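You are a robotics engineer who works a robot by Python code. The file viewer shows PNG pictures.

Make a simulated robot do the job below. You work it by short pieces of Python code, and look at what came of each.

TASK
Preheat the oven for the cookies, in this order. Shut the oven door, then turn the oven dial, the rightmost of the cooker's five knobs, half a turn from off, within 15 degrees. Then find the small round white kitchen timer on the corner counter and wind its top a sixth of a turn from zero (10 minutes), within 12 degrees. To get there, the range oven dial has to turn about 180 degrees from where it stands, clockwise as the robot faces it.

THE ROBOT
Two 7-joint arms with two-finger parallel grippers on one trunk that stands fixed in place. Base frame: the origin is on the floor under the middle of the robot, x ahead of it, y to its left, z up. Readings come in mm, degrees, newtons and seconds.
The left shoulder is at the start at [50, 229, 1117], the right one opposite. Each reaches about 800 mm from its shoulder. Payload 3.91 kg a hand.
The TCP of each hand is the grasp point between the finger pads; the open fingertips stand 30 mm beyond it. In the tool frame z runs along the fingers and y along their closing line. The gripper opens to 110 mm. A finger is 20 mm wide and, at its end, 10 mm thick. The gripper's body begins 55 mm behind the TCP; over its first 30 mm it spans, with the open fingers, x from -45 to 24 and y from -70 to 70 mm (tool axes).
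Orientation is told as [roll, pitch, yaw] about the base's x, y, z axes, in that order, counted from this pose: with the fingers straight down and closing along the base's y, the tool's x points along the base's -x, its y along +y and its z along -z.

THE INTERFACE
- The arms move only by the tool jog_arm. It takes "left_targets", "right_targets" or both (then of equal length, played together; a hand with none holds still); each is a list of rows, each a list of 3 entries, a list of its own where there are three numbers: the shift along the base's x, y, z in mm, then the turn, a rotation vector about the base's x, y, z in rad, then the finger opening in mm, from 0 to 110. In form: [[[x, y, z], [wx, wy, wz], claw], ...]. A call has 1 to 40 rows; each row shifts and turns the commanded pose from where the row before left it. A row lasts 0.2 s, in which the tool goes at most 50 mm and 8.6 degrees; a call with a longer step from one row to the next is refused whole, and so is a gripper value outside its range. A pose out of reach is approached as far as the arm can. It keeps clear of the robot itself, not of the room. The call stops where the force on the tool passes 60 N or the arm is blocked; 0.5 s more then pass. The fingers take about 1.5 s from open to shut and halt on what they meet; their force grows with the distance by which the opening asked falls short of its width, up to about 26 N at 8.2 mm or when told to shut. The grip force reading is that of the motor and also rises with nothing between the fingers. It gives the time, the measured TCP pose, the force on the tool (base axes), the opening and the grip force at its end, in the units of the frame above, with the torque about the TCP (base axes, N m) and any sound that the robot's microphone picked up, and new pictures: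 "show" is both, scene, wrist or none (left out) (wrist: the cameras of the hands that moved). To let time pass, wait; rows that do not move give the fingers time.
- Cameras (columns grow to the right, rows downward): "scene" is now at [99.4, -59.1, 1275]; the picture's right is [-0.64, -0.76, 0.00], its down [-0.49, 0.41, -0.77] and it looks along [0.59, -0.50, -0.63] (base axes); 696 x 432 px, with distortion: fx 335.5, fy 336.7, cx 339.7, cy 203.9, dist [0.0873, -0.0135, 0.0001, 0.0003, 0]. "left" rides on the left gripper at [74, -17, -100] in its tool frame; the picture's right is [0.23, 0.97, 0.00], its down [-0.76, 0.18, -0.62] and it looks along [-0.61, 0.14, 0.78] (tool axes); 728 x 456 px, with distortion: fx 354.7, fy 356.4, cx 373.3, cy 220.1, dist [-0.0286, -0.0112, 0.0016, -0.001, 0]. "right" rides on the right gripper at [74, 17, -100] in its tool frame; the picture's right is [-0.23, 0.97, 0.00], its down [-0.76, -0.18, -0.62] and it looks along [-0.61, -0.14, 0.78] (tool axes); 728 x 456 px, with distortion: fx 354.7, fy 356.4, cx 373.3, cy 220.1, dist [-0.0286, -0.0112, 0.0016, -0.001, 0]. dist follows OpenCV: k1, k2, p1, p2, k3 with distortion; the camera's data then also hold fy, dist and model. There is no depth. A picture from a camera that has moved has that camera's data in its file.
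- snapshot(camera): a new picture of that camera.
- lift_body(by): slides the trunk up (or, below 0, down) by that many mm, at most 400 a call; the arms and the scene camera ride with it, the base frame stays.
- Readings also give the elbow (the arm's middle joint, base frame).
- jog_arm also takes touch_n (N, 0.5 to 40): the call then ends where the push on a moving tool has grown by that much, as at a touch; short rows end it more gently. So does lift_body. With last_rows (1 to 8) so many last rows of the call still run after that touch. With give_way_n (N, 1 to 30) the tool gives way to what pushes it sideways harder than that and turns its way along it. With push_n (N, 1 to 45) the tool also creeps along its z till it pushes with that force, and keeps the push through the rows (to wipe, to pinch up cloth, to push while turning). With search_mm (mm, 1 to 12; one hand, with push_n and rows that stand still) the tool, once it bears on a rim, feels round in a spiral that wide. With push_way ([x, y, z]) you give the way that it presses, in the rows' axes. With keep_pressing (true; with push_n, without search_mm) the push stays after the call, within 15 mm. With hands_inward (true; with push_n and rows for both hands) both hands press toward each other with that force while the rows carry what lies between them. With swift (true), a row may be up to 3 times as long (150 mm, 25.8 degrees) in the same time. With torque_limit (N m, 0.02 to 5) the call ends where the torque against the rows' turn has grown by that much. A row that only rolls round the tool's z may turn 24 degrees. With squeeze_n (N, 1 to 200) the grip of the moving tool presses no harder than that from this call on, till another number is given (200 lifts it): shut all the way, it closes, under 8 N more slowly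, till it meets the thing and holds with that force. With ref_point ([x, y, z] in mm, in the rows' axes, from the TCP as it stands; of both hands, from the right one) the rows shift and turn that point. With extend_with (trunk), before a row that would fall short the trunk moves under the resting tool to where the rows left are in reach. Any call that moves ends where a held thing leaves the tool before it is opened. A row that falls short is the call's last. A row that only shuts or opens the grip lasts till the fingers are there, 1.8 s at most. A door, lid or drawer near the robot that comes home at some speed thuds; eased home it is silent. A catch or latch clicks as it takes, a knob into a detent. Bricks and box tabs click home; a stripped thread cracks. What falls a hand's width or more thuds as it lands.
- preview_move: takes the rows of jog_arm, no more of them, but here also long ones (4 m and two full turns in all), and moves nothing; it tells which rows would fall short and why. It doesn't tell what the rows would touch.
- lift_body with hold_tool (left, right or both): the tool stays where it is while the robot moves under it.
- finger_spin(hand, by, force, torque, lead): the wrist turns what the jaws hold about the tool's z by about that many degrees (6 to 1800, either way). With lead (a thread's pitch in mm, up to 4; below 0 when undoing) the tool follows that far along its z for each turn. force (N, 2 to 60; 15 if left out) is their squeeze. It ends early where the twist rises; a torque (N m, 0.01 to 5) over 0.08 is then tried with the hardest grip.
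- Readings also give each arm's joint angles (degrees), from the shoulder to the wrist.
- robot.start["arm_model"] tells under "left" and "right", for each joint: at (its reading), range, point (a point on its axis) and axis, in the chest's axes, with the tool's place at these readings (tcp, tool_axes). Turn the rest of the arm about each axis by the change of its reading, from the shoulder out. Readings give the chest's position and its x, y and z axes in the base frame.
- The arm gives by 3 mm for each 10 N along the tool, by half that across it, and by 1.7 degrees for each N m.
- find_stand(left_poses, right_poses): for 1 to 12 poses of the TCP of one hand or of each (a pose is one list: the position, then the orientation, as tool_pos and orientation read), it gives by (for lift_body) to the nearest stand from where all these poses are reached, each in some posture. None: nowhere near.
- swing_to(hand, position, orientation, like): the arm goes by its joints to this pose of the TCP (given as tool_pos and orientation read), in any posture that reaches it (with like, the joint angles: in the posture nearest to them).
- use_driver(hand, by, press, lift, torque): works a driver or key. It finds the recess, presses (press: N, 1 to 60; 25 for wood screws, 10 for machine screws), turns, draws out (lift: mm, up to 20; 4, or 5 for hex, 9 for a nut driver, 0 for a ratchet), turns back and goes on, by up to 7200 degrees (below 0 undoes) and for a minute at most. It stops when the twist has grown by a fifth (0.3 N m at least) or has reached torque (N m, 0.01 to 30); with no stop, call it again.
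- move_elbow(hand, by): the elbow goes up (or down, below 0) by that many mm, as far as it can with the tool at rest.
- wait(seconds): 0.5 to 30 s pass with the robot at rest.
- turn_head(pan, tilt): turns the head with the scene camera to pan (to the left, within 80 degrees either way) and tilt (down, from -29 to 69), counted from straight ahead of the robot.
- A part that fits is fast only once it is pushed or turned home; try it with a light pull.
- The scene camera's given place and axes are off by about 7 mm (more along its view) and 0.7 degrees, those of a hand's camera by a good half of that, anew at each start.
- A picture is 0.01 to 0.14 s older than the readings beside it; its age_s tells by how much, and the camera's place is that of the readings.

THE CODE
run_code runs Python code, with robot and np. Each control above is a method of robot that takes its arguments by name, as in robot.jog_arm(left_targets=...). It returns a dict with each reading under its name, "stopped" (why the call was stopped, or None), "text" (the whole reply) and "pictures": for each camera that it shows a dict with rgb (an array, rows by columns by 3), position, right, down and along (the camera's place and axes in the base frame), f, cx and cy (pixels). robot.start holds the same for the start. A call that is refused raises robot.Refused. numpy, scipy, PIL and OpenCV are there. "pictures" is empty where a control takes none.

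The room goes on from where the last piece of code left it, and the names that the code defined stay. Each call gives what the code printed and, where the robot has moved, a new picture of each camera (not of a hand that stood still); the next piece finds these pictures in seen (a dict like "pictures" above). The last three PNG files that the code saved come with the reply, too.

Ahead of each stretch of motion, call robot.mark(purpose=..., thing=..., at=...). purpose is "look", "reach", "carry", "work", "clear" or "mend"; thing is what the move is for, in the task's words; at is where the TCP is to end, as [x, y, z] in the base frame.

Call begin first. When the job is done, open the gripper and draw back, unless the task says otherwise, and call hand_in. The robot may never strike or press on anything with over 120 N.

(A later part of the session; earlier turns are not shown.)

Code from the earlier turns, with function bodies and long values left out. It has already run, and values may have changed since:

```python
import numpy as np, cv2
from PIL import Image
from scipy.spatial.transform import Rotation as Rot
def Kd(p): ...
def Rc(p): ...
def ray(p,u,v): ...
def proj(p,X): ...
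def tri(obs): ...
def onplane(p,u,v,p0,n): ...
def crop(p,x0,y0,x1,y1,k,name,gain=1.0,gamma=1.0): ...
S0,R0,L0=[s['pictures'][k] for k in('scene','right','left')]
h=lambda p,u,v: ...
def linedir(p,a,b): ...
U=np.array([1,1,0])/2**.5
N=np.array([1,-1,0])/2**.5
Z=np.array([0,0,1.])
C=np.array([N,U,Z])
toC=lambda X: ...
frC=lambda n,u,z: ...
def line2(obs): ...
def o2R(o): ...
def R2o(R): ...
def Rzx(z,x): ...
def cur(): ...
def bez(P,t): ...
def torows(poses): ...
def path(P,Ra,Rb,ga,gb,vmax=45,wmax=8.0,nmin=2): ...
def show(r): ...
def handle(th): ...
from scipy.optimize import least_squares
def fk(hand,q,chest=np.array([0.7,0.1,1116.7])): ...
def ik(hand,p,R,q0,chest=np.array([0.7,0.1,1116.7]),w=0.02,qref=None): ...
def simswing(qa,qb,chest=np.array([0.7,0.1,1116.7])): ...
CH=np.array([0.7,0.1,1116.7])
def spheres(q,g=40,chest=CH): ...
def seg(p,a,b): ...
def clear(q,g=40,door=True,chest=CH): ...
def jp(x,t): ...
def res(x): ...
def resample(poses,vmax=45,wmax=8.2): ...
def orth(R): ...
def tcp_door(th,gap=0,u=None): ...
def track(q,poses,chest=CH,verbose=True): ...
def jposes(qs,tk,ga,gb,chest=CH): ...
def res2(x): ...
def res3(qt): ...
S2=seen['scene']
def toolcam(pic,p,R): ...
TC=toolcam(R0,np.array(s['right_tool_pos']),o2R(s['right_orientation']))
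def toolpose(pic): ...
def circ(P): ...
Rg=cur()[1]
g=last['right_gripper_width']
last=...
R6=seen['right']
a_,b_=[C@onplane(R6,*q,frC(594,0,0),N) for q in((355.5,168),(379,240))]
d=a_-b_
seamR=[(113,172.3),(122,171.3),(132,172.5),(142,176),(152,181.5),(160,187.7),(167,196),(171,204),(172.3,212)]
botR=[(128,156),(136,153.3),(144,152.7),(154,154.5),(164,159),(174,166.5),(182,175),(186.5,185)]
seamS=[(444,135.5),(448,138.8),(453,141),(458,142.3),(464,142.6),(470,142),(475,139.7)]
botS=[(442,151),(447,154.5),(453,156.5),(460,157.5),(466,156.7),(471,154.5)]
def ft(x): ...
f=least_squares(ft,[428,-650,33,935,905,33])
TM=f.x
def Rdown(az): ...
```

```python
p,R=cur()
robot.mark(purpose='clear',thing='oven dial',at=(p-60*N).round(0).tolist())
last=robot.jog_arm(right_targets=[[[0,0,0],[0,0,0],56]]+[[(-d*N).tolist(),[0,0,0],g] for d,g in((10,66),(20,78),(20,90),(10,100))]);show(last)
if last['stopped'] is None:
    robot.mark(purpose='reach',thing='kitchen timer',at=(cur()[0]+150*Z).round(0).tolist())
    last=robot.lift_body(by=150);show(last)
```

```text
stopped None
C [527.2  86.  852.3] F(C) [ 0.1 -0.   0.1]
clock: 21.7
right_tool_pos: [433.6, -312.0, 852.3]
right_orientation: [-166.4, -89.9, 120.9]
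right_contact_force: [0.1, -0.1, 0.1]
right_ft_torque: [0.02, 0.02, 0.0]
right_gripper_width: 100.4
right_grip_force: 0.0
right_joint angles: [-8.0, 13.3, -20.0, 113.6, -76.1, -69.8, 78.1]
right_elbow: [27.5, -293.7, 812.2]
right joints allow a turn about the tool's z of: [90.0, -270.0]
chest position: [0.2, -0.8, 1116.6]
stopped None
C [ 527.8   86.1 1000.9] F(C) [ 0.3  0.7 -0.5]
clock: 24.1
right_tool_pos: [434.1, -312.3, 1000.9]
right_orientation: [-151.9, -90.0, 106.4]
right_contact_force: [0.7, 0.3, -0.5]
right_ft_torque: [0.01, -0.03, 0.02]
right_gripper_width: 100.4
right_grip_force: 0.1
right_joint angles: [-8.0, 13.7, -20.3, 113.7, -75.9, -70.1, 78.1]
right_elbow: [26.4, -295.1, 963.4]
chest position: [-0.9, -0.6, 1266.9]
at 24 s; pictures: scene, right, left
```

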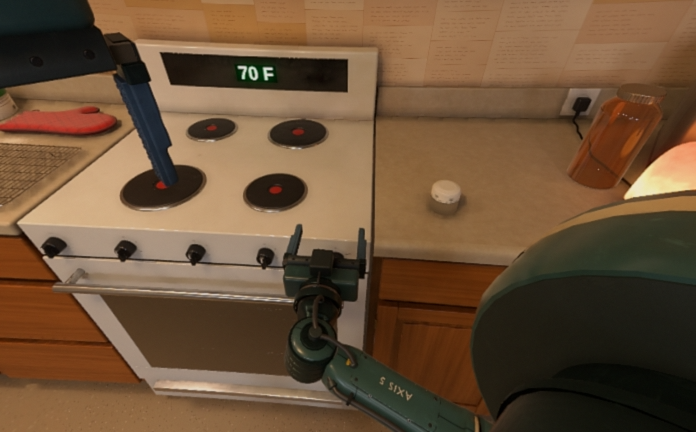

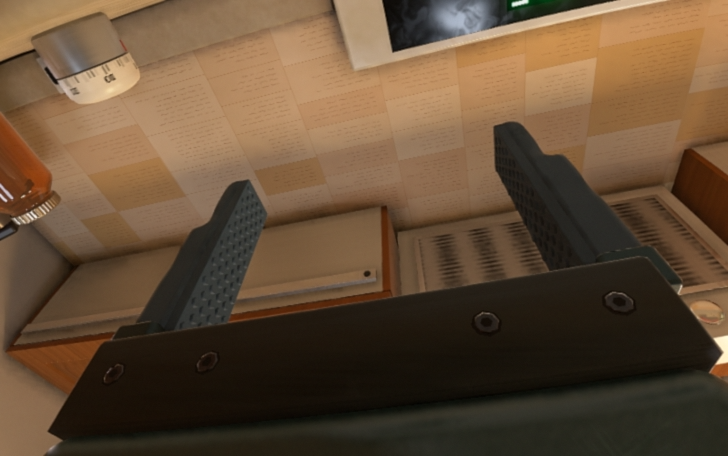

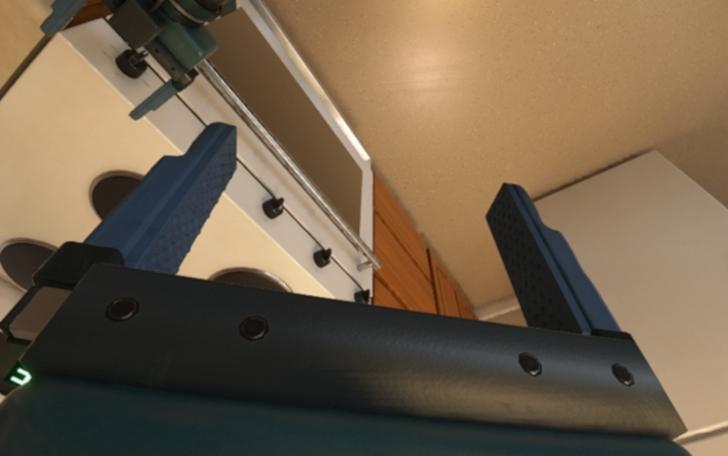

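```python
R7=seen['right'];S7=seen['scene'];L7=seen['left']
def avg(cam,n=6):
    ps=[robot.snapshot(camera=cam)['pictures'][cam] for _ in range(n)];d=dict(ps[0]);d['rgb']=np.mean([q['rgb'].astype(float) for q in ps],0).round().astype(np.uint8);return d
R7=avg('right')
Image.fromarray(cv2.resize(np.clip(R7['rgb'][0:115,20:150][::-1,::-1]*1.4,0,255).astype(np.uint8),None,fx=8,fy=8,interpolation=cv2.INTER_LANCZOS4)).save('a.png')
crop(L7,90,30,180,100,10,'b.png',1.3)
for n0 in(880,930,980):print(toC(onplane(R7,200,332,frC(n0,0,0),N)))
print(toC(onplane(S7,450,117,[0,0,906],Z)),toC(onplane(R7,300,221,frC(1270,0,0),N)))
print('jar',toC(onplane(S7,594,178,[0,0,906],Z)),'lamp',toC(onplane(S2,666,145,[0,0,915],Z)))
print(proj(R7,[[TM[0],TM[1],z] for z in(906,940,969)]))
```

```text
[ 880.  -433.1 1507.7]
[ 930.  -492.3 1571.6]
[ 980.  -551.6 1635.5]
[1248.1 -259.5  906. ] [1270.  -277.9 1540.9]
jar [ 901.6 -558.8  906. ] lamp [ 787.9 -563.7  915. ]
[[ 72.68137758   4.59884732]
 [ 96.89729194  44.39564046]
 [116.4134239   75.67666977]]
at 24 s; pictures: a.png, b.png
```

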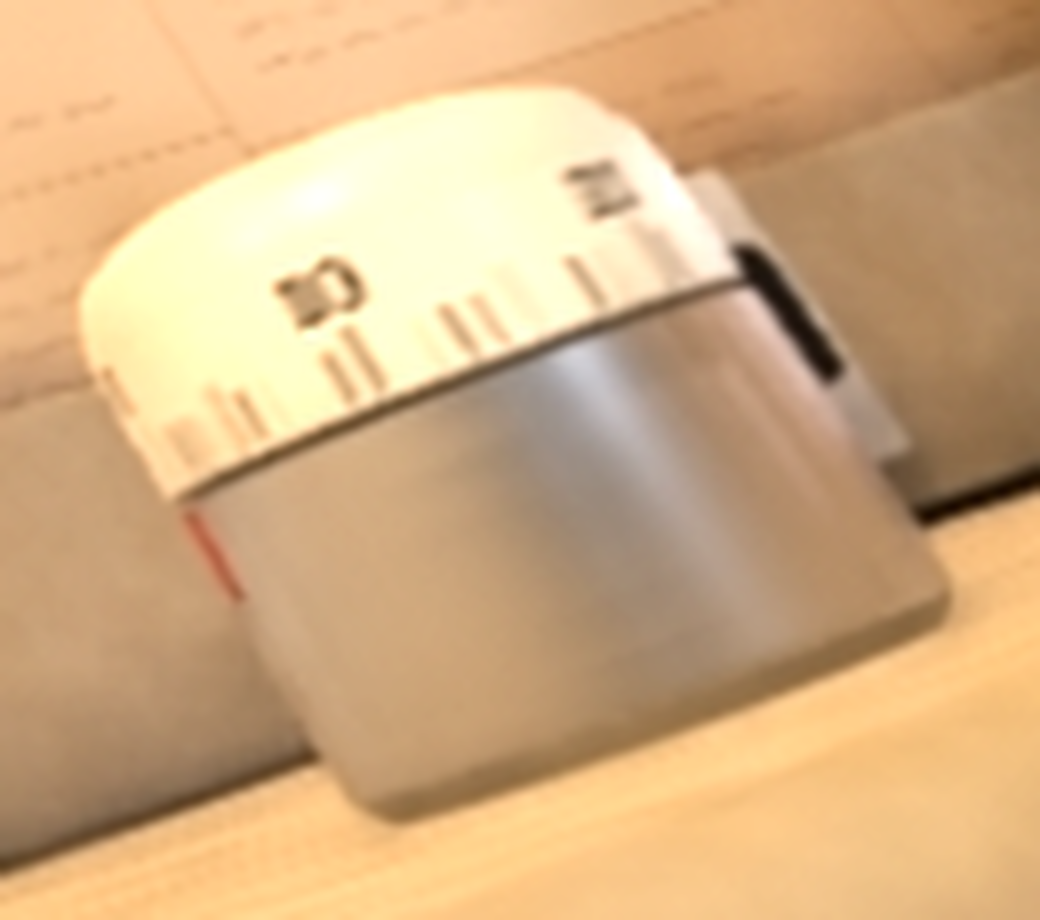

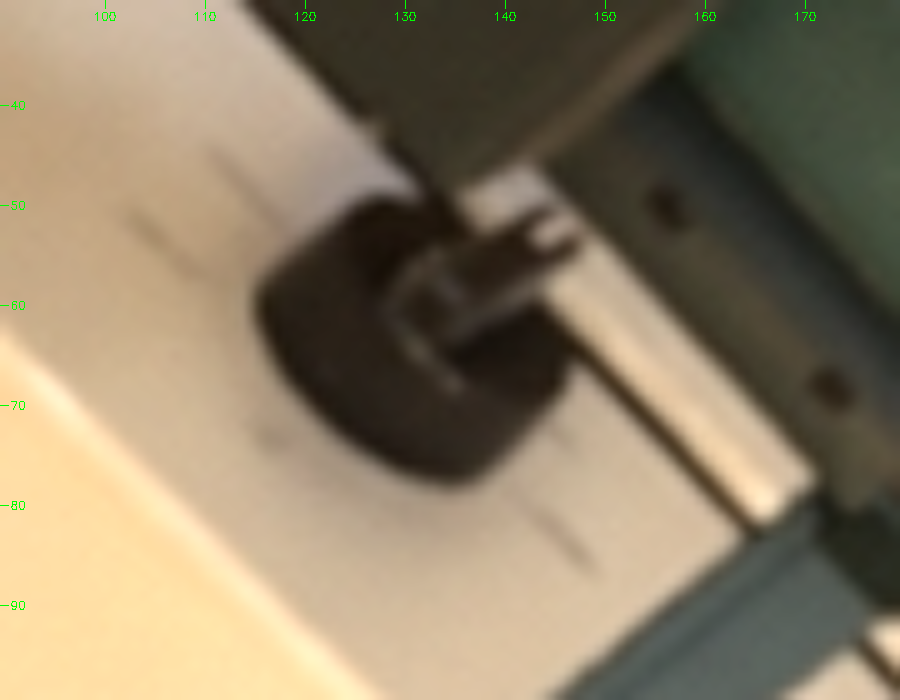

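```python
print({k:v for k,v in R7.items() if k!='rgb'});print(toC(toolpose(R7)[0]),(C@toolpose(R7)[1]).round(3))
crop(R7,0,0,200,130,6,'a.png',1.2)
crop(S7,415,168,475,225,14,'b.png',1.3)
print(proj(S7,[[TM[0],TM[1],z] for z in(906,940,969)]))
print(tri([(R0,120,221),(R7,110,97)]),tri([(S2,463,122),(R7,110,97)]))
X,e=tri([(S2,379.5,72.5),(S7,374.5,119)]);print(toC(X),e)
X,e=tri([(S7,378,48),(R7,354,70)]);print(toC(X),e)
X,e=tri([(S7,347,59),(R7,392,52)]);print(toC(X),e)
```

```text
{'position': array([ 375.5, -228.7,  929.2]), 'right': array([0.6953, 0.6818, 0.2274]), 'down': array([-0.5641,  0.3217,  0.7604]), 'along': array([ 0.4453, -0.657 ,  0.6083]), 'f': 354.7, 'cx': 373.3, 'cy': 220.1, 'fy': 356.4, 'dist': array([-0.0286, -0.0112,  0.0016, -0.001 ,  0.    ]), 'model': 'radial', 'age_s': 0.116}
[ 527.1   86.1 1003.2] [[-0.     0.008  1.   ]
 [-0.001  1.    -0.008]
 [-1.    -0.001 -0.   ]]
[[439.40793144 203.25368914]
 [442.15477435 192.05290001]
 [444.63744232 181.9964315 ]]
(array([ 416.5, -634.7,  982.9]), [4.6, 4.6]) (array([ 411.6, -632. ,  980.4]), [0.5, 0.5])
[1.169e+03 1.000e-01 9.277e+02] [2.3, 2.3]
[1209.2    6.6 1133.7] [0.2, 0.2]
[1178.9   95.2 1109.7] [2.6, 2.6]
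at 24 s; pictures: a.png, b.png
```

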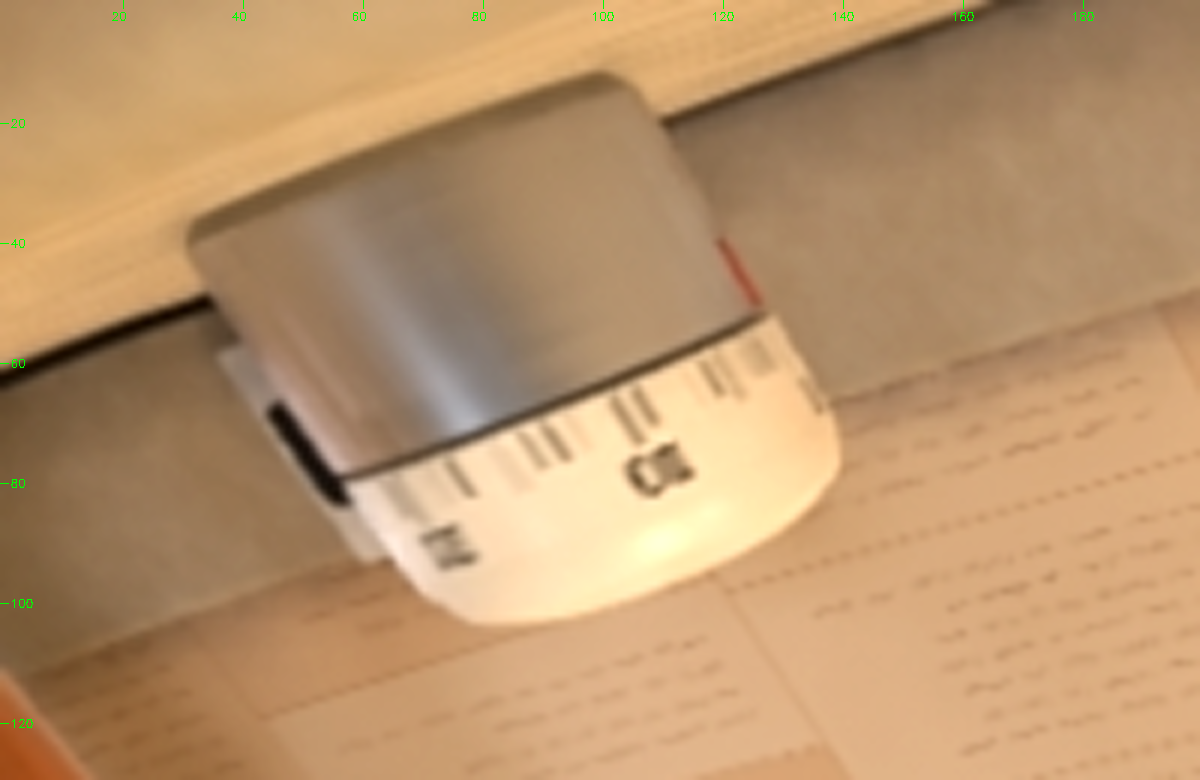

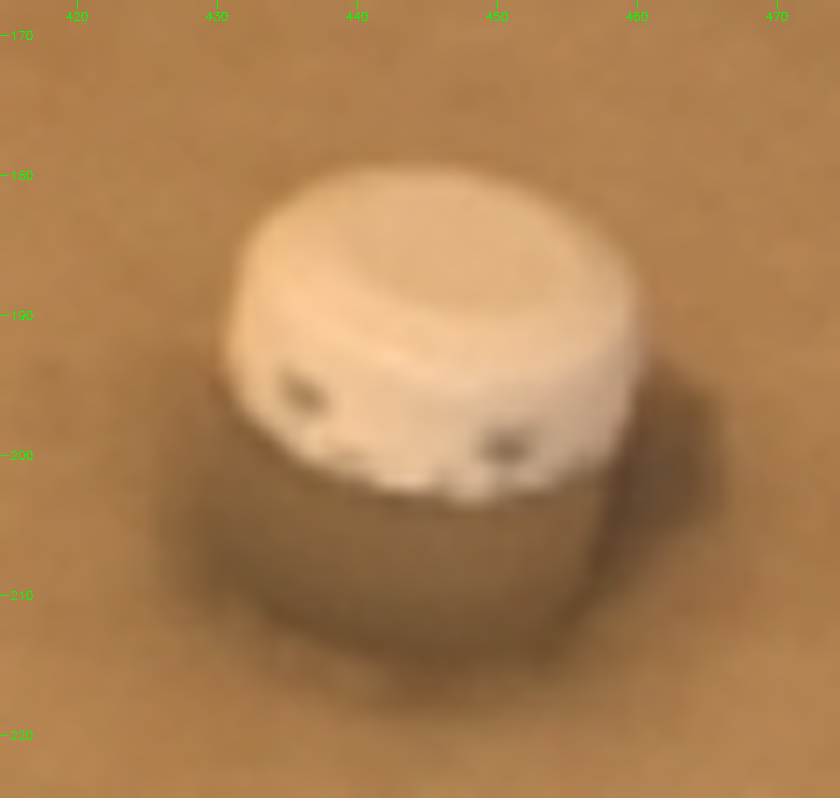

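```python
seam7=[(57,79.5),(70,76),(90,68.2),(110,59.5),(126.5,51.5)]
bot7=[(36,33.5),(60,23.5),(80,16),(97,11.5)]
def rimdist(P,q,cx,cy,z,r):
    th=np.linspace(0,2*np.pi,720);uv=proj(P,np.c_[cx+r*np.cos(th),cy+r*np.sin(th),np.full(720,z)]);return np.linalg.norm(uv-q,axis=1).min()
def sil(P,q,cx,cy):
    o,r=ray(P,*q);d=r[:2]/np.linalg.norm(r[:2]);v=np.array([cx,cy])-o[:2];return abs(d[0]*v[1]-d[1]*v[0])
def cylhit(P,q,cx,cy,rad):
    o,r=ray(P,*q);v=o[:2]-[cx,cy];a=r[:2]@r[:2];b=v@r[:2];c=v@v-rad*rad;t=(-b-np.sqrt(max(b*b-a*c,0)))/a;return o+t*r
def ft2(x):
    cx,cy,r,zs,zb,rb=x
    return np.r_[ft(x),[sil(R7,q,cx,cy)-r for q in((56.5,79.5),(127.5,51.5),(36,46),(106,15.5))],[cylhit(R7,q,cx,cy,r)[2]-zs for q in seam7[1:4]],[cylhit(R7,q,cx,cy,r)[2]-zb for q in bot7[1:3]]]
f=least_squares(ft2,[416,-635,32,952,920,32]);print(f.x.round(1),f.fun.round(1));TM=f.x
for q in((109.5,77.5),(74.5,91),(123,45)):
    X=cylhit(R7,q,*TM[:3]);print(X.round(),np.degrees(np.arctan2(X[1]-TM[1],X[0]-TM[0])).round())
p,R=toolpose(R7);Rt0=Rdown(85);tg=np.array([TM[0],TM[1],1045])
rows=path([p,frC(620,20,1060),frC(735,-140,1090),tg],R,Rt0,100,100,vmax=45,wmax=8.3)
print(len(rows),robot.preview_move(right_targets=rows+[[[0,0,-58],[0,0,0],80]]+[[[0,0,0],[0,0,-.3],64]]*5)['text'])
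pp=[(p,R,100)]
for r in rows: pp.append((pp[-1][0]+r[0],Rot.from_rotvec(r[1]).as_matrix()@pp[-1][1],r[2]))
ch=np.array(last['chest position']);qq=track(np.array(last['right_joint angles']),pp,ch,False);print([round(clear(q,100,False,ch)['cook']) for q in qq],qq[-1].round())
```

```text
[ 418.7 -638.2   29.4  952.   916.8   27.3] [-2.7 -3.3 -3.3 -3.2 -2.5 -1.3  0.1  1.7  3.4 -0.1 -1.1 -1.5 -1.7 -1.6
 -1.1  0.4  2.   0.8  2.   3.   3.7  3.7  3.8  3.2  0.3  0.9  1.4  2.
  2.1  2.3 -1.1  4.7 -2.   3.  -2.4  1.4  0.8  0.2  0.4  0.2]
[ 418. -609.  964.] 91.0
[ 391. -629.  965.] 163.0
[ 443. -622.  946.] 34.0
16 every row is in reach
[86, 86, 87, 89, 93, 98, 103, 107, 109, 111, 112, 111, 109, 106, 103, 99, 96] [  58.   28.   51.   58.  -33. -112.   31.]
at 24 s; pictures: scene
```

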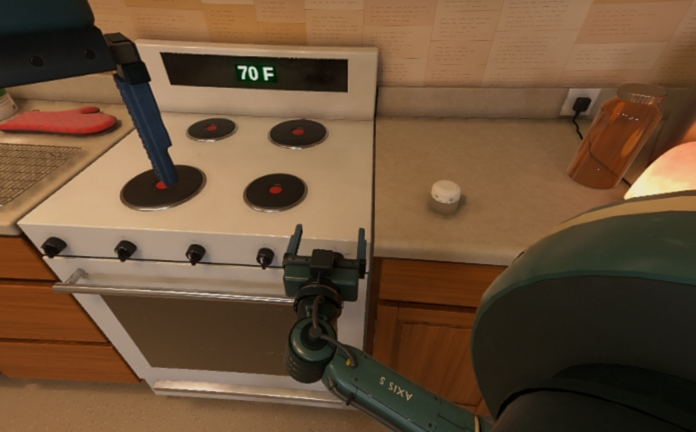

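```python
robot.mark(purpose='reach',thing='kitchen timer',at=tg.round(0).tolist())
last=robot.jog_arm(right_targets=rows);show(last)
R8=avg('right',4);print(toolpose(R8)[0]);crop(R8,270,10,500,230,4,'a.png',1.2)
```

```text
stopped None
C [ 745.  -153.9 1043.4] F(C) [-0.8  0.8  0.8]
clock: 27.6
right_tool_pos: [418.0, -635.6, 1043.4]
right_orientation: [0.0, 0.3, -95.3]
right_contact_force: [0.0, 1.1, 0.8]
right_ft_torque: [0.04, 0.01, 0.06]
right_gripper_width: 100.4
right_grip_force: 0.1
right_joint angles: [53.3, 31.7, 43.4, 59.0, -20.6, -115.1, 37.1]
right_elbow: [265.5, -404.3, 1123.8]
right joints allow a turn about the tool's z of: [150.0, -210.0]
chest position: [-1.0, -0.6, 1267.0]
[ 419.63814127 -637.38118768 1045.22633178]
at 28 s; pictures: scene, right, a.png
```

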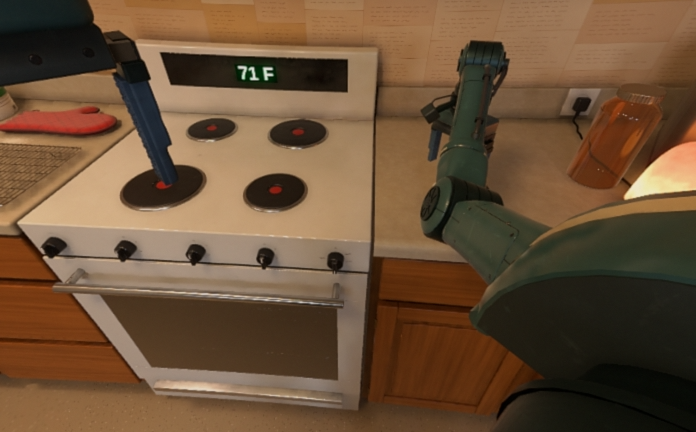

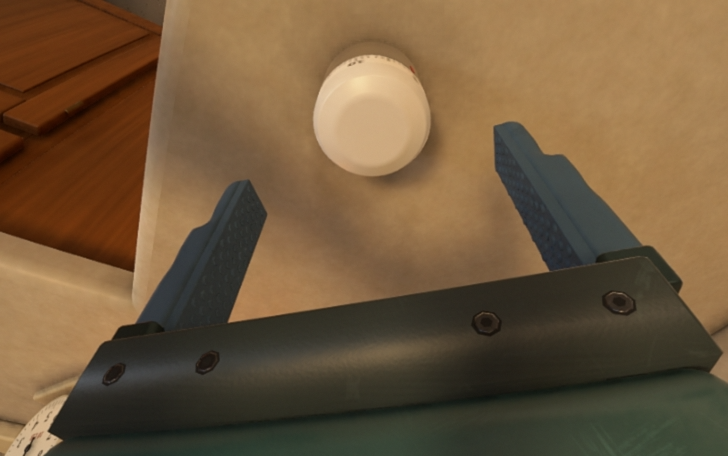

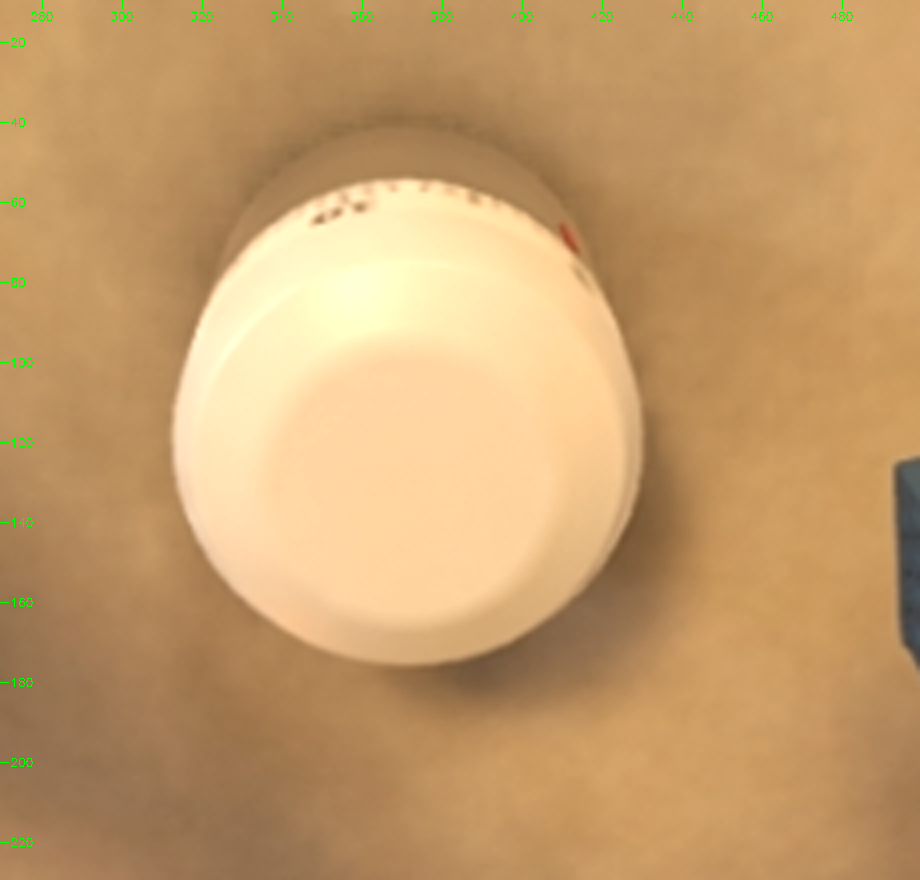

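```python
seam8=[(326,78),(334,68),(345,60),(358,55),(370,53.8),(383,55.3),(396,60),(407,67.5),(414,74)]
sh8=[(312.5,117),(315,135),(324,153),(340,167.5),(356,173.5),(372,175.3),(390,172.5),(408,163),(423,145),(429.8,120)]
top8=[(335,130),(343,107),(370,95.5),(398,104),(410,130),(400,155),(372,166),(346,156)]
for dz in(-8,-4,0,4):
    g=lambda pts,z:circ(np.array([onplane(R8,*q,[0,0,z+dz],Z)[:2] for q in pts]))
    print(dz,g(seam8,952),g(sh8,973),g(top8,982))
c=circ(np.array([onplane(R8,*q,[0,0,973],Z)[:2] for q in sh8]))[0]
print('R7 radius',[round(sil(R7,q,*c),1) for q in((56.5,79.5),(127.5,51.5),(139,72),(67,96))])
for nm,q in dict(top=(108,97.5),sh=(139,72),sh2=(67,96),seam=(127.5,51.5),seam2=(56.5,79.5),bot=(101,11.5)).items():
    o,r=ray(R7,*q);t=(c-o[:2])@r[:2]/(r[:2]@r[:2]);print(nm,(o+t*r).round(1))
for q,z in(((411.5,69),946),((355,62),964),((414.5,78),964)):
    X=onplane(R8,*q,[0,0,z],Z);print(np.degrees(np.arctan2(X[1]-c[1],X[0]-c[0])).round(1),np.linalg.norm(X[:2]-c).round(1))
print(tri([(R8,355,62),(R0,162,204.5),(R7,109.5,77.5)]),tri([(R8,372,130),(R0,120,221)]))
```

```text
-8 (array([ 417.4, -639.8]), np.float64(31.4)) (array([ 417.4, -639.5]), np.float64(31.4)) (array([ 418., -640.]), np.float64(19.6))
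-4 (array([ 417.9, -638.3]), np.float64(30.8)) (array([ 418. , -637.8]), np.float64(30.7)) (array([ 418.6, -638.2]), np.float64(19.1))
0 (array([ 418.4, -636.8]), np.float64(30.1)) (array([ 418.5, -636.2]), np.float64(30.0)) (array([ 419.2, -636.5]), np.float64(18.7))
4 (array([ 418.9, -635.4]), np.float64(29.5)) (array([ 419.1, -634.6]), np.float64(29.3)) (array([ 419.7, -634.8]), np.float64(18.2))
R7 radius [np.float64(34.0), np.float64(27.3), np.float64(26.8), np.float64(34.8)]
top [ 410.8 -636.9  981.1]
sh [ 444.9 -631.6  971.1]
sh2 [ 383.7 -636.9  967.3]
seam [ 445.4 -631.5  952.6]
seam2 [ 384.5 -637.   952.9]
bot [ 443.2 -632.1  918. ]
24.4 29.9
86.6 29.5
25.4 30.2
(array([ 420.7, -606.4,  965.4]), [0.3, 3.5, 3.2]) (array([ 420.1, -633.3,  985.6]), [0.3, 0.3])
at 28 s; pictures: none, as the robot has not moved
```

```python
p=(toolpose(R8)[0]+cur()[0]+tg)/3
tg=np.array([420.7,-635.5,987])
rows=path([p,np.r_[tg[:2],1020],tg],Rt0,Rt0,100,74,vmax=16)
print(robot.preview_move(right_targets=rows+[[[0,0,0],[0,0,-.3],64]]*4)['text'])
robot.mark(purpose='reach',thing='kitchen timer',at=tg.round(0).tolist())
last=robot.jog_arm(right_targets=rows);show(last)
R9=avg('right',4);print(toolpose(R9)[0]);crop(R9,250,60,510,290,4,'a.png',1.1)
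```

```text
every row is in reach
stopped None
C [ 746.5 -152.4  984.5] F(C) [-0.6  0.8  0.4]
clock: 28.9
right_tool_pos: [420.1, -635.6, 984.5]
right_orientation: [0.3, 0.1, -95.4]
right_contact_force: [0.1, 1.0, 0.4]
right_ft_torque: [0.0, 0.01, -0.01]
right_gripper_width: 74.3
right_grip_force: 0.1
right_joint angles: [48.1, 29.7, 46.6, 56.4, -19.0, -107.7, 38.4]
right_elbow: [253.8, -395.1, 1101.9]
right joints allow a turn about the tool's z of: [150.0, -240.0]
chest position: [-1.0, -0.6, 1267.0]
[ 419.83154924 -637.60295416  986.31483001]
at 29 s; pictures: scene, right, a.png
```

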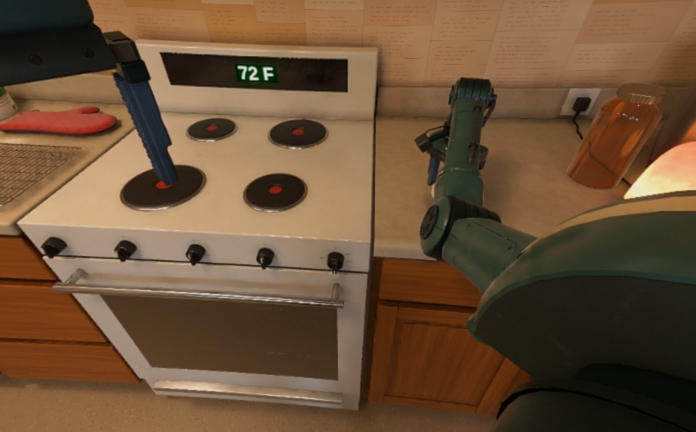

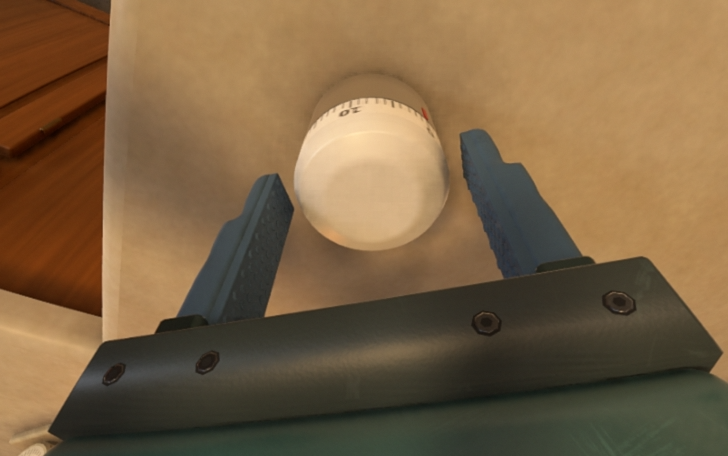

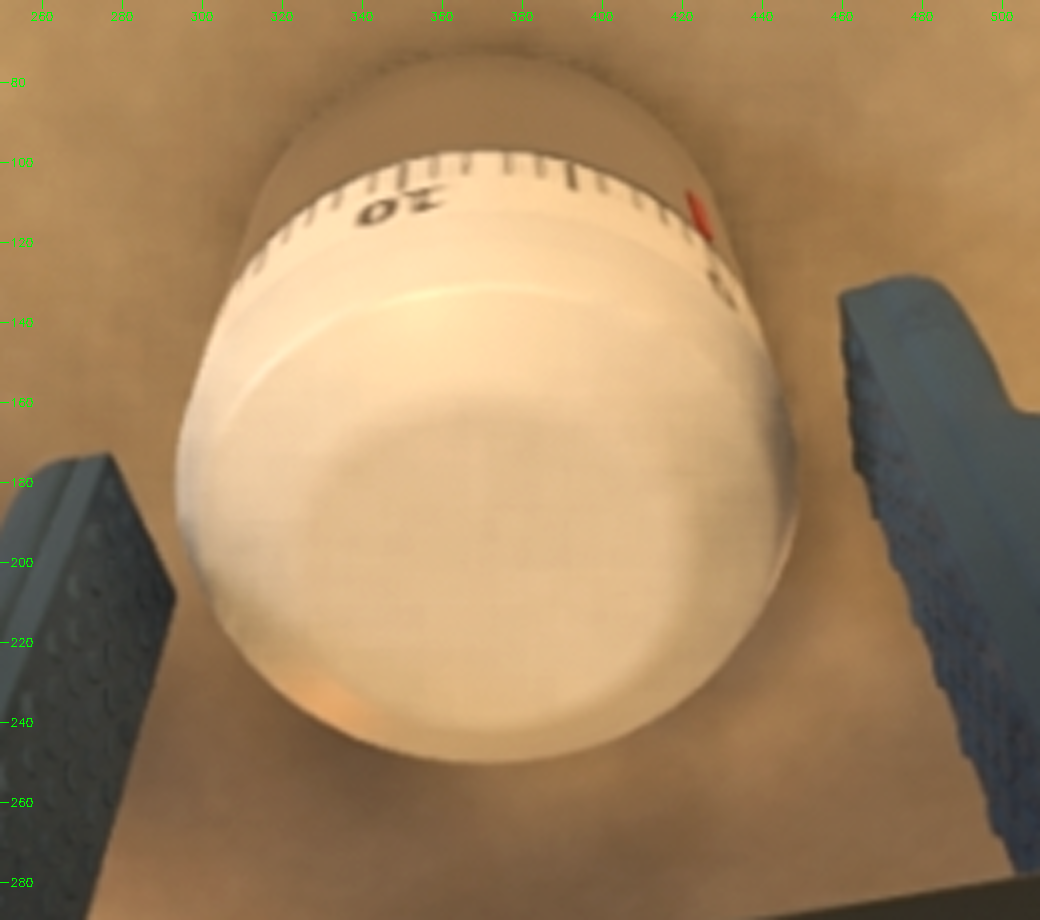

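```python
seam9=[(311,127),(320,115),(334,105),(350,99),(370,96.5),(392,99),(408,106),(420,114),(429,122)]
sh9=[(293.3,178),(296,198),(306,219),(324,237),(346,247),(371,250.3),(398,246.5),(422,234),(441,211),(449.3,182),(371,131),(340,137),(313,156)]
print(tri([(R8,411.5,69),(R9,424.5,113.5)]),tri([(R8,355,62),(R9,350,111)]))
for dz in(-6,-3,0,3):
    g=lambda P,pts,z:circ(np.array([onplane(P,*q,[0,0,z+dz],Z)[:2] for q in pts]))
    print(dz,g(R8,seam8,951),g(R9,seam9,951),g(R8,sh8,972),g(R9,sh9,972))
for z in(31,34,37,40):
    g=lambda pts,z:circ(np.array([onplane(TC,*q,[0,0,z],Z)[:2] for q in pts]))
    print(z,g(seam9,z),g(sh9,z-21))
```

```text
(array([ 445.5, -619.7,  960.1]), [0.0, 0.0]) (array([ 422.2, -604.2,  976.2]), [0.5, 0.5])
-6 (array([ 417.5, -639.4]), np.float64(31.2)) (array([ 416.9, -642.6]), np.float64(32.0)) (array([ 417.6, -639.1]), np.float64(31.2)) (array([ 416.1, -645.1]), np.float64(30.4))
-3 (array([ 417.9, -638.3]), np.float64(30.8)) (array([ 417.4, -641. ]), np.float64(31.3)) (array([ 418. , -637.8]), np.float64(30.7)) (array([ 416.7, -643.2]), np.float64(29.6))
0 (array([ 418.3, -637.2]), np.float64(30.3)) (array([ 418. , -639.4]), np.float64(30.6)) (array([ 418.4, -636.6]), np.float64(30.1)) (array([ 417.4, -641.2]), np.float64(28.9))
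3 (array([ 418.6, -636.1]), np.float64(29.8)) (array([ 418.5, -637.8]), np.float64(30.0)) (array([ 418.8, -635.4]), np.float64(29.6)) (array([ 418.1, -639.2]), np.float64(28.1))
31 (array([ 0.4, -1.3]), np.float64(29.6)) (array([-1. , -1.6]), np.float64(27.8))
34 (array([-1.3, -1.7]), np.float64(30.3)) (array([-3. , -2.1]), np.float64(28.6))
37 (array([-2.9, -2.1]), np.float64(31.0)) (array([-5.1, -2.6]), np.float64(29.3))
40 (array([-4.6, -2.6]), np.float64(31.7)) (array([-7.1, -3.1]), np.float64(30.1))
at 29 s; pictures: none, as the robot has not moved
```

```python
robot.mark(purpose='work',thing='kitchen timer',at=[round(v) for v in last['right_tool_pos']])
last=robot.jog_arm(right_targets=[[[0,0,0],[0,0,0],50]]);show(last)
Rg=cur()[1];g=last['right_gripper_width']
if 55<g<66:
    steps=[0,0,0,0,2,4,6,7,7.5,7.5,7.5,7,6,4,2];print(sum(steps))
    last=robot.jog_arm(right_targets=[[[0,0,0],[0,0,-np.radians(d)],50] for d in steps],push_n=10,torque_limit=0.4);show(last)
    print(Rot.from_matrix(Rg.T@cur()[1]).as_rotvec(degrees=True))
R10=avg('right',4);crop(R10,250,60,510,290,4,'a.png',1.1)
```

```text
stopped None
C [ 746.9 -153.8  985.4] F(C) [0.2 0.1 0.1]
clock: 29.6
right_tool_pos: [419.4, -636.9, 985.4]
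right_orientation: [0.2, 0.1, -95.4]
right_contact_force: [0.2, -0.1, 0.1]
right_mean force: [0.18, -0.09, -0.03]
right_ft_torque: [0.01, 0.02, -0.03]
right_gripper_width: 60.5
right_grip_force: 25.5
right_joint angles: [48.2, 29.7, 46.5, 56.5, -19.0, -107.9, 38.4]
right_elbow: [253.8, -395.2, 1103.5]
right joints allow a turn about the tool's z of: [150.0, -240.0]
chest position: [-0.9, -0.6, 1267.0]
60.5
stopped None
C [ 745.8 -154.6  986.1] F(C) [ 2.8 -0.2  9.3]
clock: 33.0
right_tool_pos: [418.0, -636.7, 986.1]
right_orientation: [0.3, 0.1, -155.7]
right_contact_force: [1.8, -2.1, 9.3]
right_ft_torque: [0.07, -0.07, 0.03]
right_gripper_width: 60.5
right_grip_force: 25.6
right_joint angles: [53.7, 26.0, 55.8, 56.0, -32.6, -104.6, 92.7]
right_elbow: [275.7, -378.2, 1115.0]
right joints allow a turn about the tool's z of: [90.0, -300.0]
chest position: [-0.4, 1.6, 1266.1]
[-0.19583818 -0.26310725 60.29935763]
at 33 s; pictures: scene, right, a.png
```

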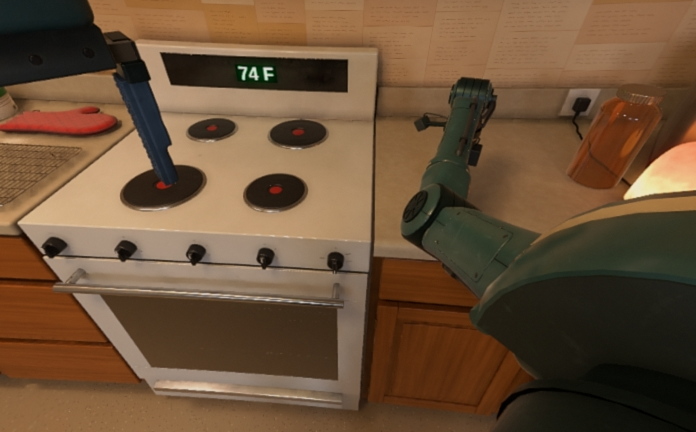

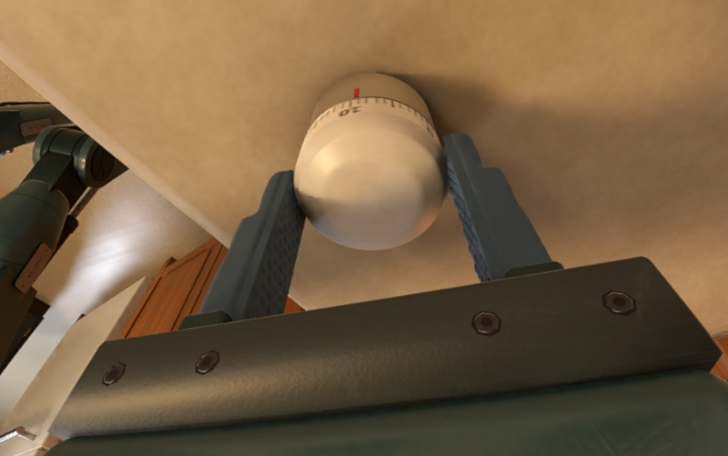

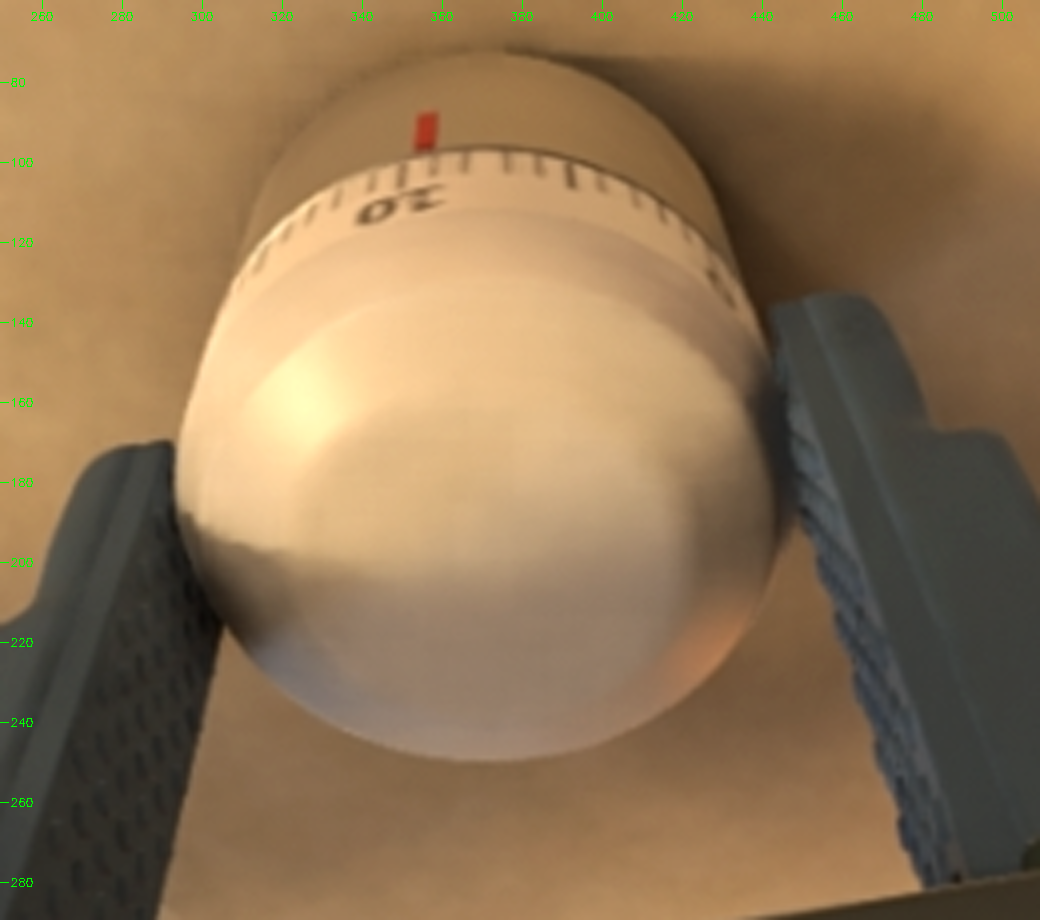

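```python
robot.mark(purpose='work',thing='kitchen timer',at=[round(v) for v in last['right_tool_pos']])
last=robot.jog_arm(right_targets=[[[0,0,0],[0,0,-np.radians(d)],50] for d in (0,1.5,2.5,1.5)],push_n=11,torque_limit=0.4);show(last)
R11=avg('right',4);crop(R11,300,65,450,150,7,'a.png',1.2)
```

```text
stopped None
C [ 745.6 -154.8  986.2] F(C) [ 1.6  0.2 12. ]
clock: 34.1
right_tool_pos: [417.8, -636.7, 986.2]
right_orientation: [0.4, 0.1, -161.3]
right_contact_force: [1.3, -1.0, 12.0]
right_ft_torque: [0.16, 0.07, 0.06]
right_gripper_width: 60.5
right_grip_force: 26.7
right_joint angles: [54.1, 25.7, 56.7, 56.1, -33.7, -104.2, 97.7]
right_elbow: [276.7, -381.7, 1115.5]
right joints allow a turn about the tool's z of: [80.0, -310.0]
chest position: [-0.5, 2.0, 1266.1]
at 34 s; pictures: scene, right, a.png
```

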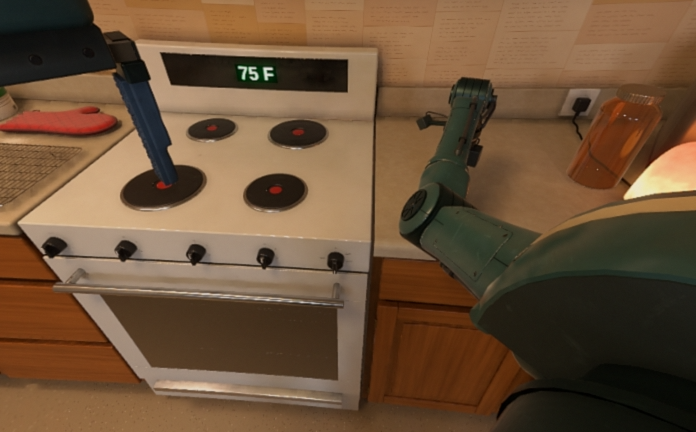

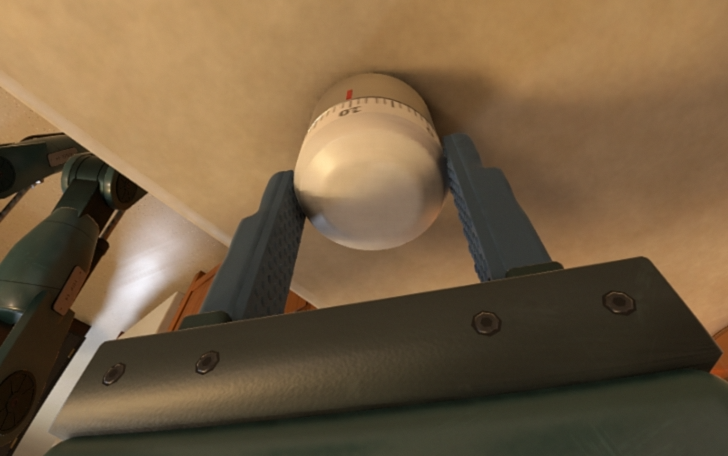

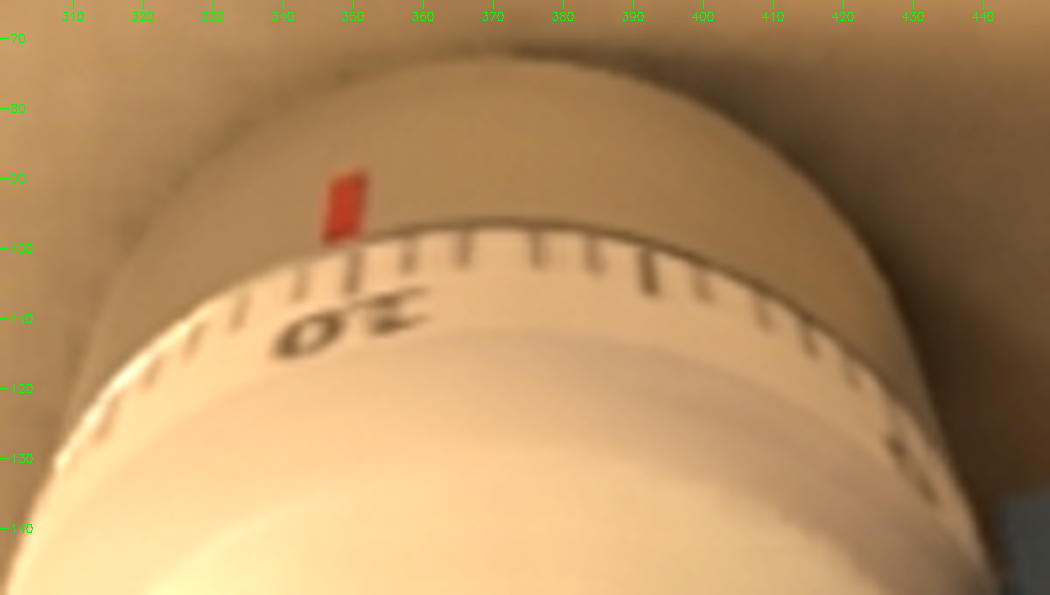

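```python
p,R=cur()
tg=p+np.array([-25,25,95.])
Re=Rot.from_rotvec(-U*np.radians(15)).as_matrix()@R
rows=[[[0,0,2.5],[0,0,0],50],[[0,0,0],[0,0,0],84]]+path([p,p+[0,0,70],tg],R,Re,84,100,vmax=28)
pv=robot.preview_move(right_targets=rows)['text'];print(pv,(C@Re[:,2]).round(2))
if 'every row' in pv:
    robot.mark(purpose='clear',thing='kitchen timer',at=tg.round(0).tolist())
    last=robot.jog_arm(right_targets=rows);show(last)
    R12=avg('right',4);uv=proj(R12,[418,-637,955])[0].astype(int);crop(R12,uv[0]-70,max(0,uv[1]-70),uv[0]+70,uv[1]+70,7,'a.png',1.2)
    S12=avg('scene',4);crop(S12,20,215,400,330,3,'b.png',1.5)
    L12=avg('left',4);crop(L12,50,0,190,110,7,'c.png',1.3)
```

```text
every row is in reach [ 0.27 -0.   -0.96]
stopped None
C [ 708.7 -155.  1075.7] F(C) [-0.5  0.9 -0.1]
clock: 36.5
right_tool_pos: [391.5, -610.7, 1075.7]
right_orientation: [14.0, 6.7, -160.4]
right_contact_force: [0.3, 1.0, -0.1]
right_ft_torque: [-0.01, 0.01, 0.03]
right_gripper_width: 100.6
right_grip_force: 0.1
right_joint angles: [55.6, 13.9, 58.7, 89.7, -39.3, -109.9, 84.3]
right_elbow: [301.9, -320.9, 1108.1]
right joints allow a turn about the tool's z of: [100.0, -260.0]
chest position: [0.7, -0.4, 1265.7]
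at 37 s; pictures: scene, right, a.png, b.png, c.png
```

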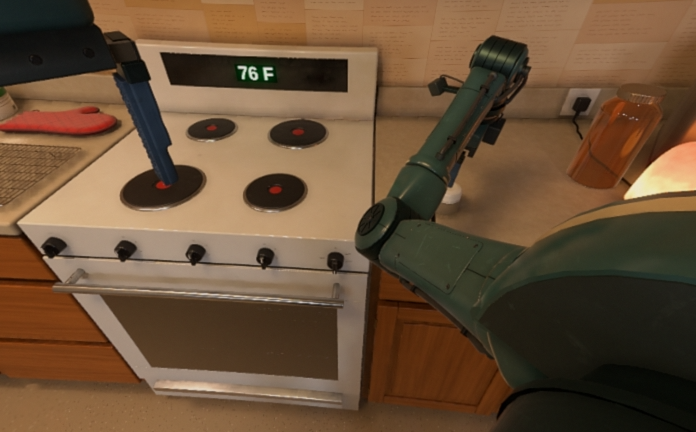

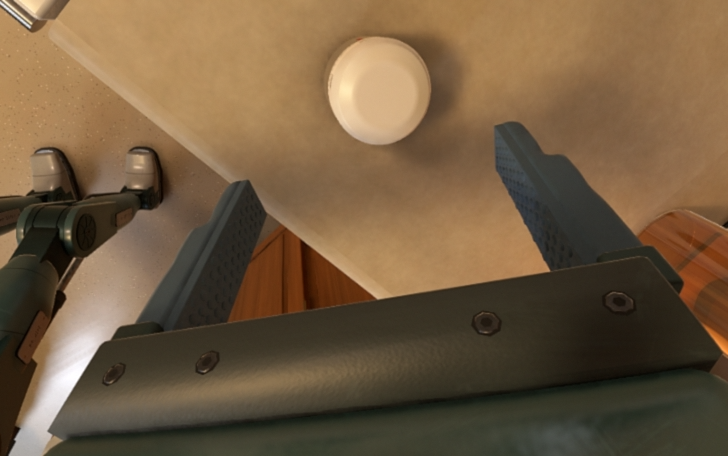

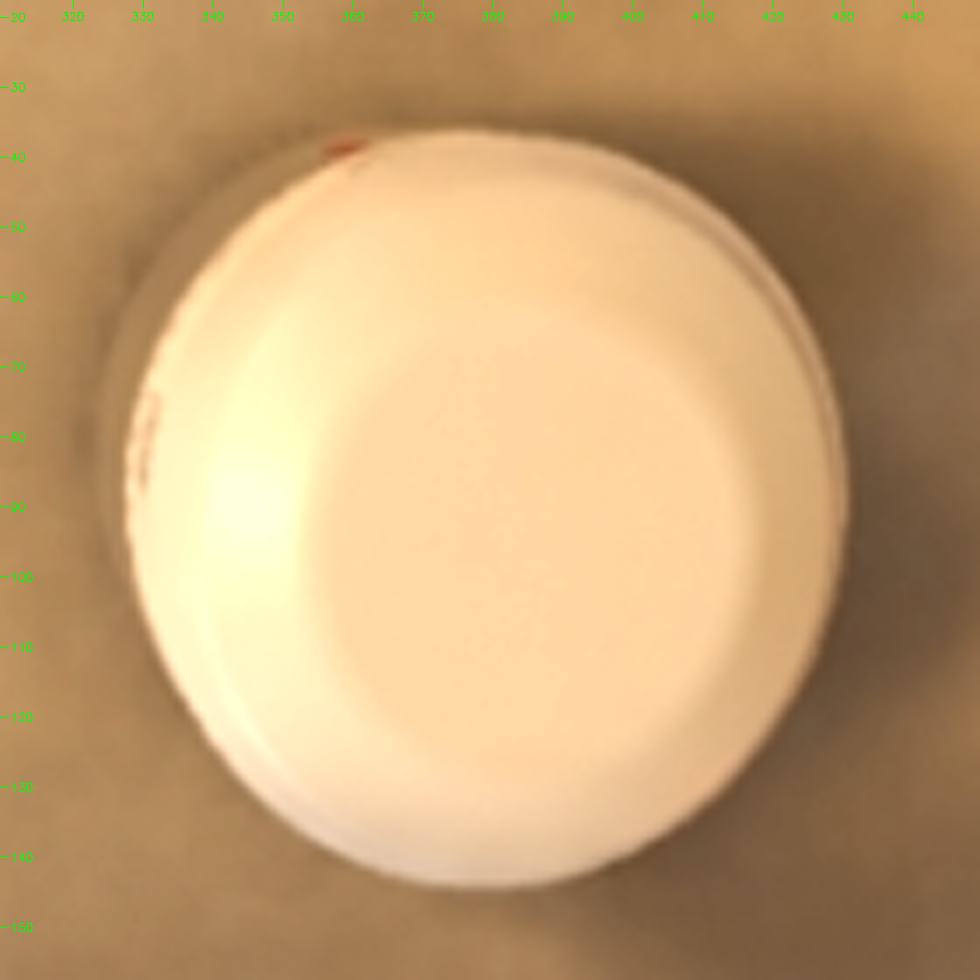

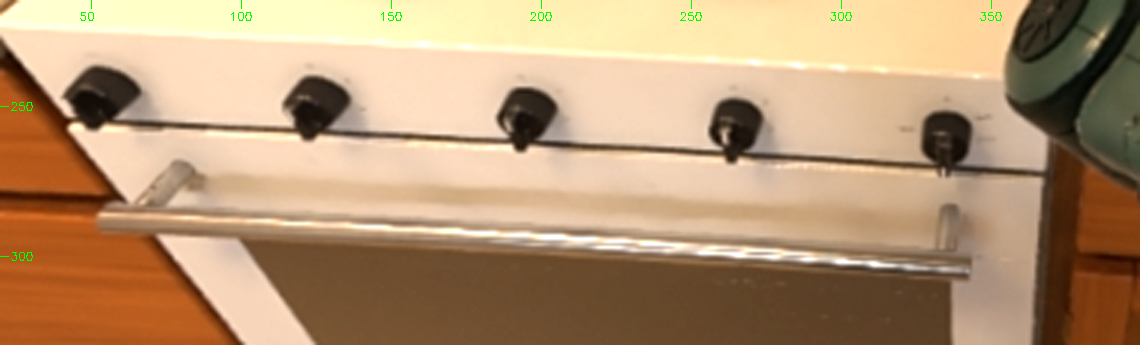

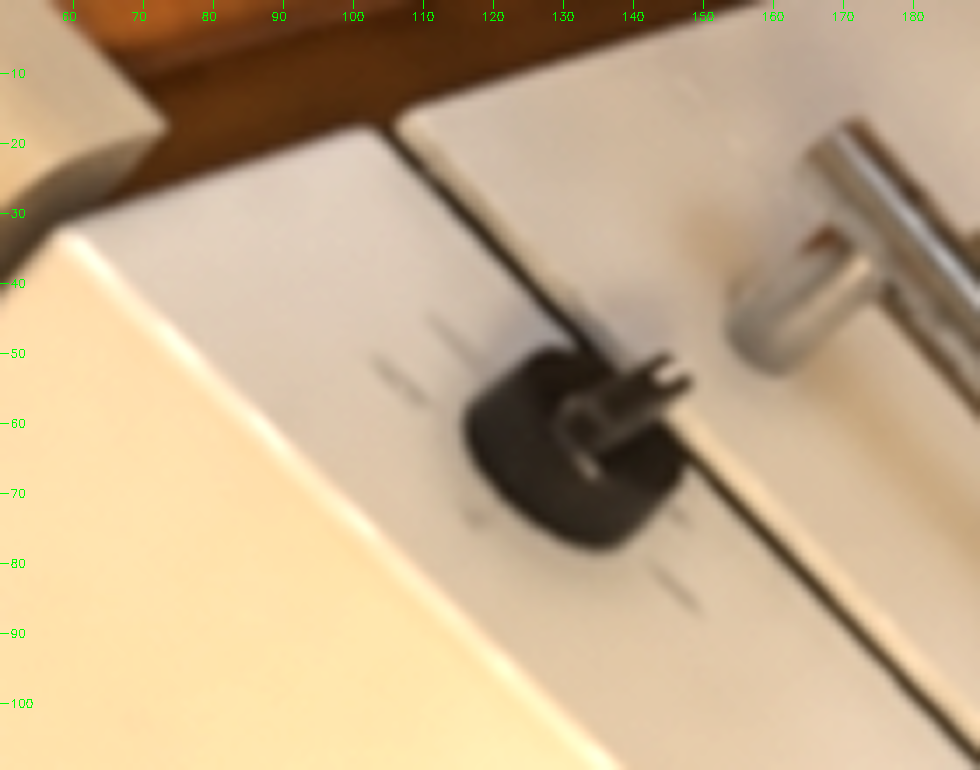

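```python
rim=[(328,90),(334,112),(350,134),(378,144.5),(405,137),(424,115),(430.5,88),(424,61)]
c,rr=circ(np.array([onplane(R12,*q,[0,0,969],Z)[:2] for q in rim[1:]]));print(c,rr)
for nm,q,z in(('red',(359,38.7),946),('10',(360.5,41.3),964),('20',(330.3,80.5),964)):
    X=onplane(R12,*q,[0,0,z],Z);print(nm,np.degrees(np.arctan2(X[1]-c[1],X[0]-c[0])).round(1),np.linalg.norm(X[:2]-c).round(1))
```

```text
[ 416.5 -635.1] 30.9
red 22.6 31.0
10 27.1 30.9
20 80.1 31.2
at 37 s; pictures: none, as the robot has not moved
```

Request:
hand_in()

```text
Handed in.
```

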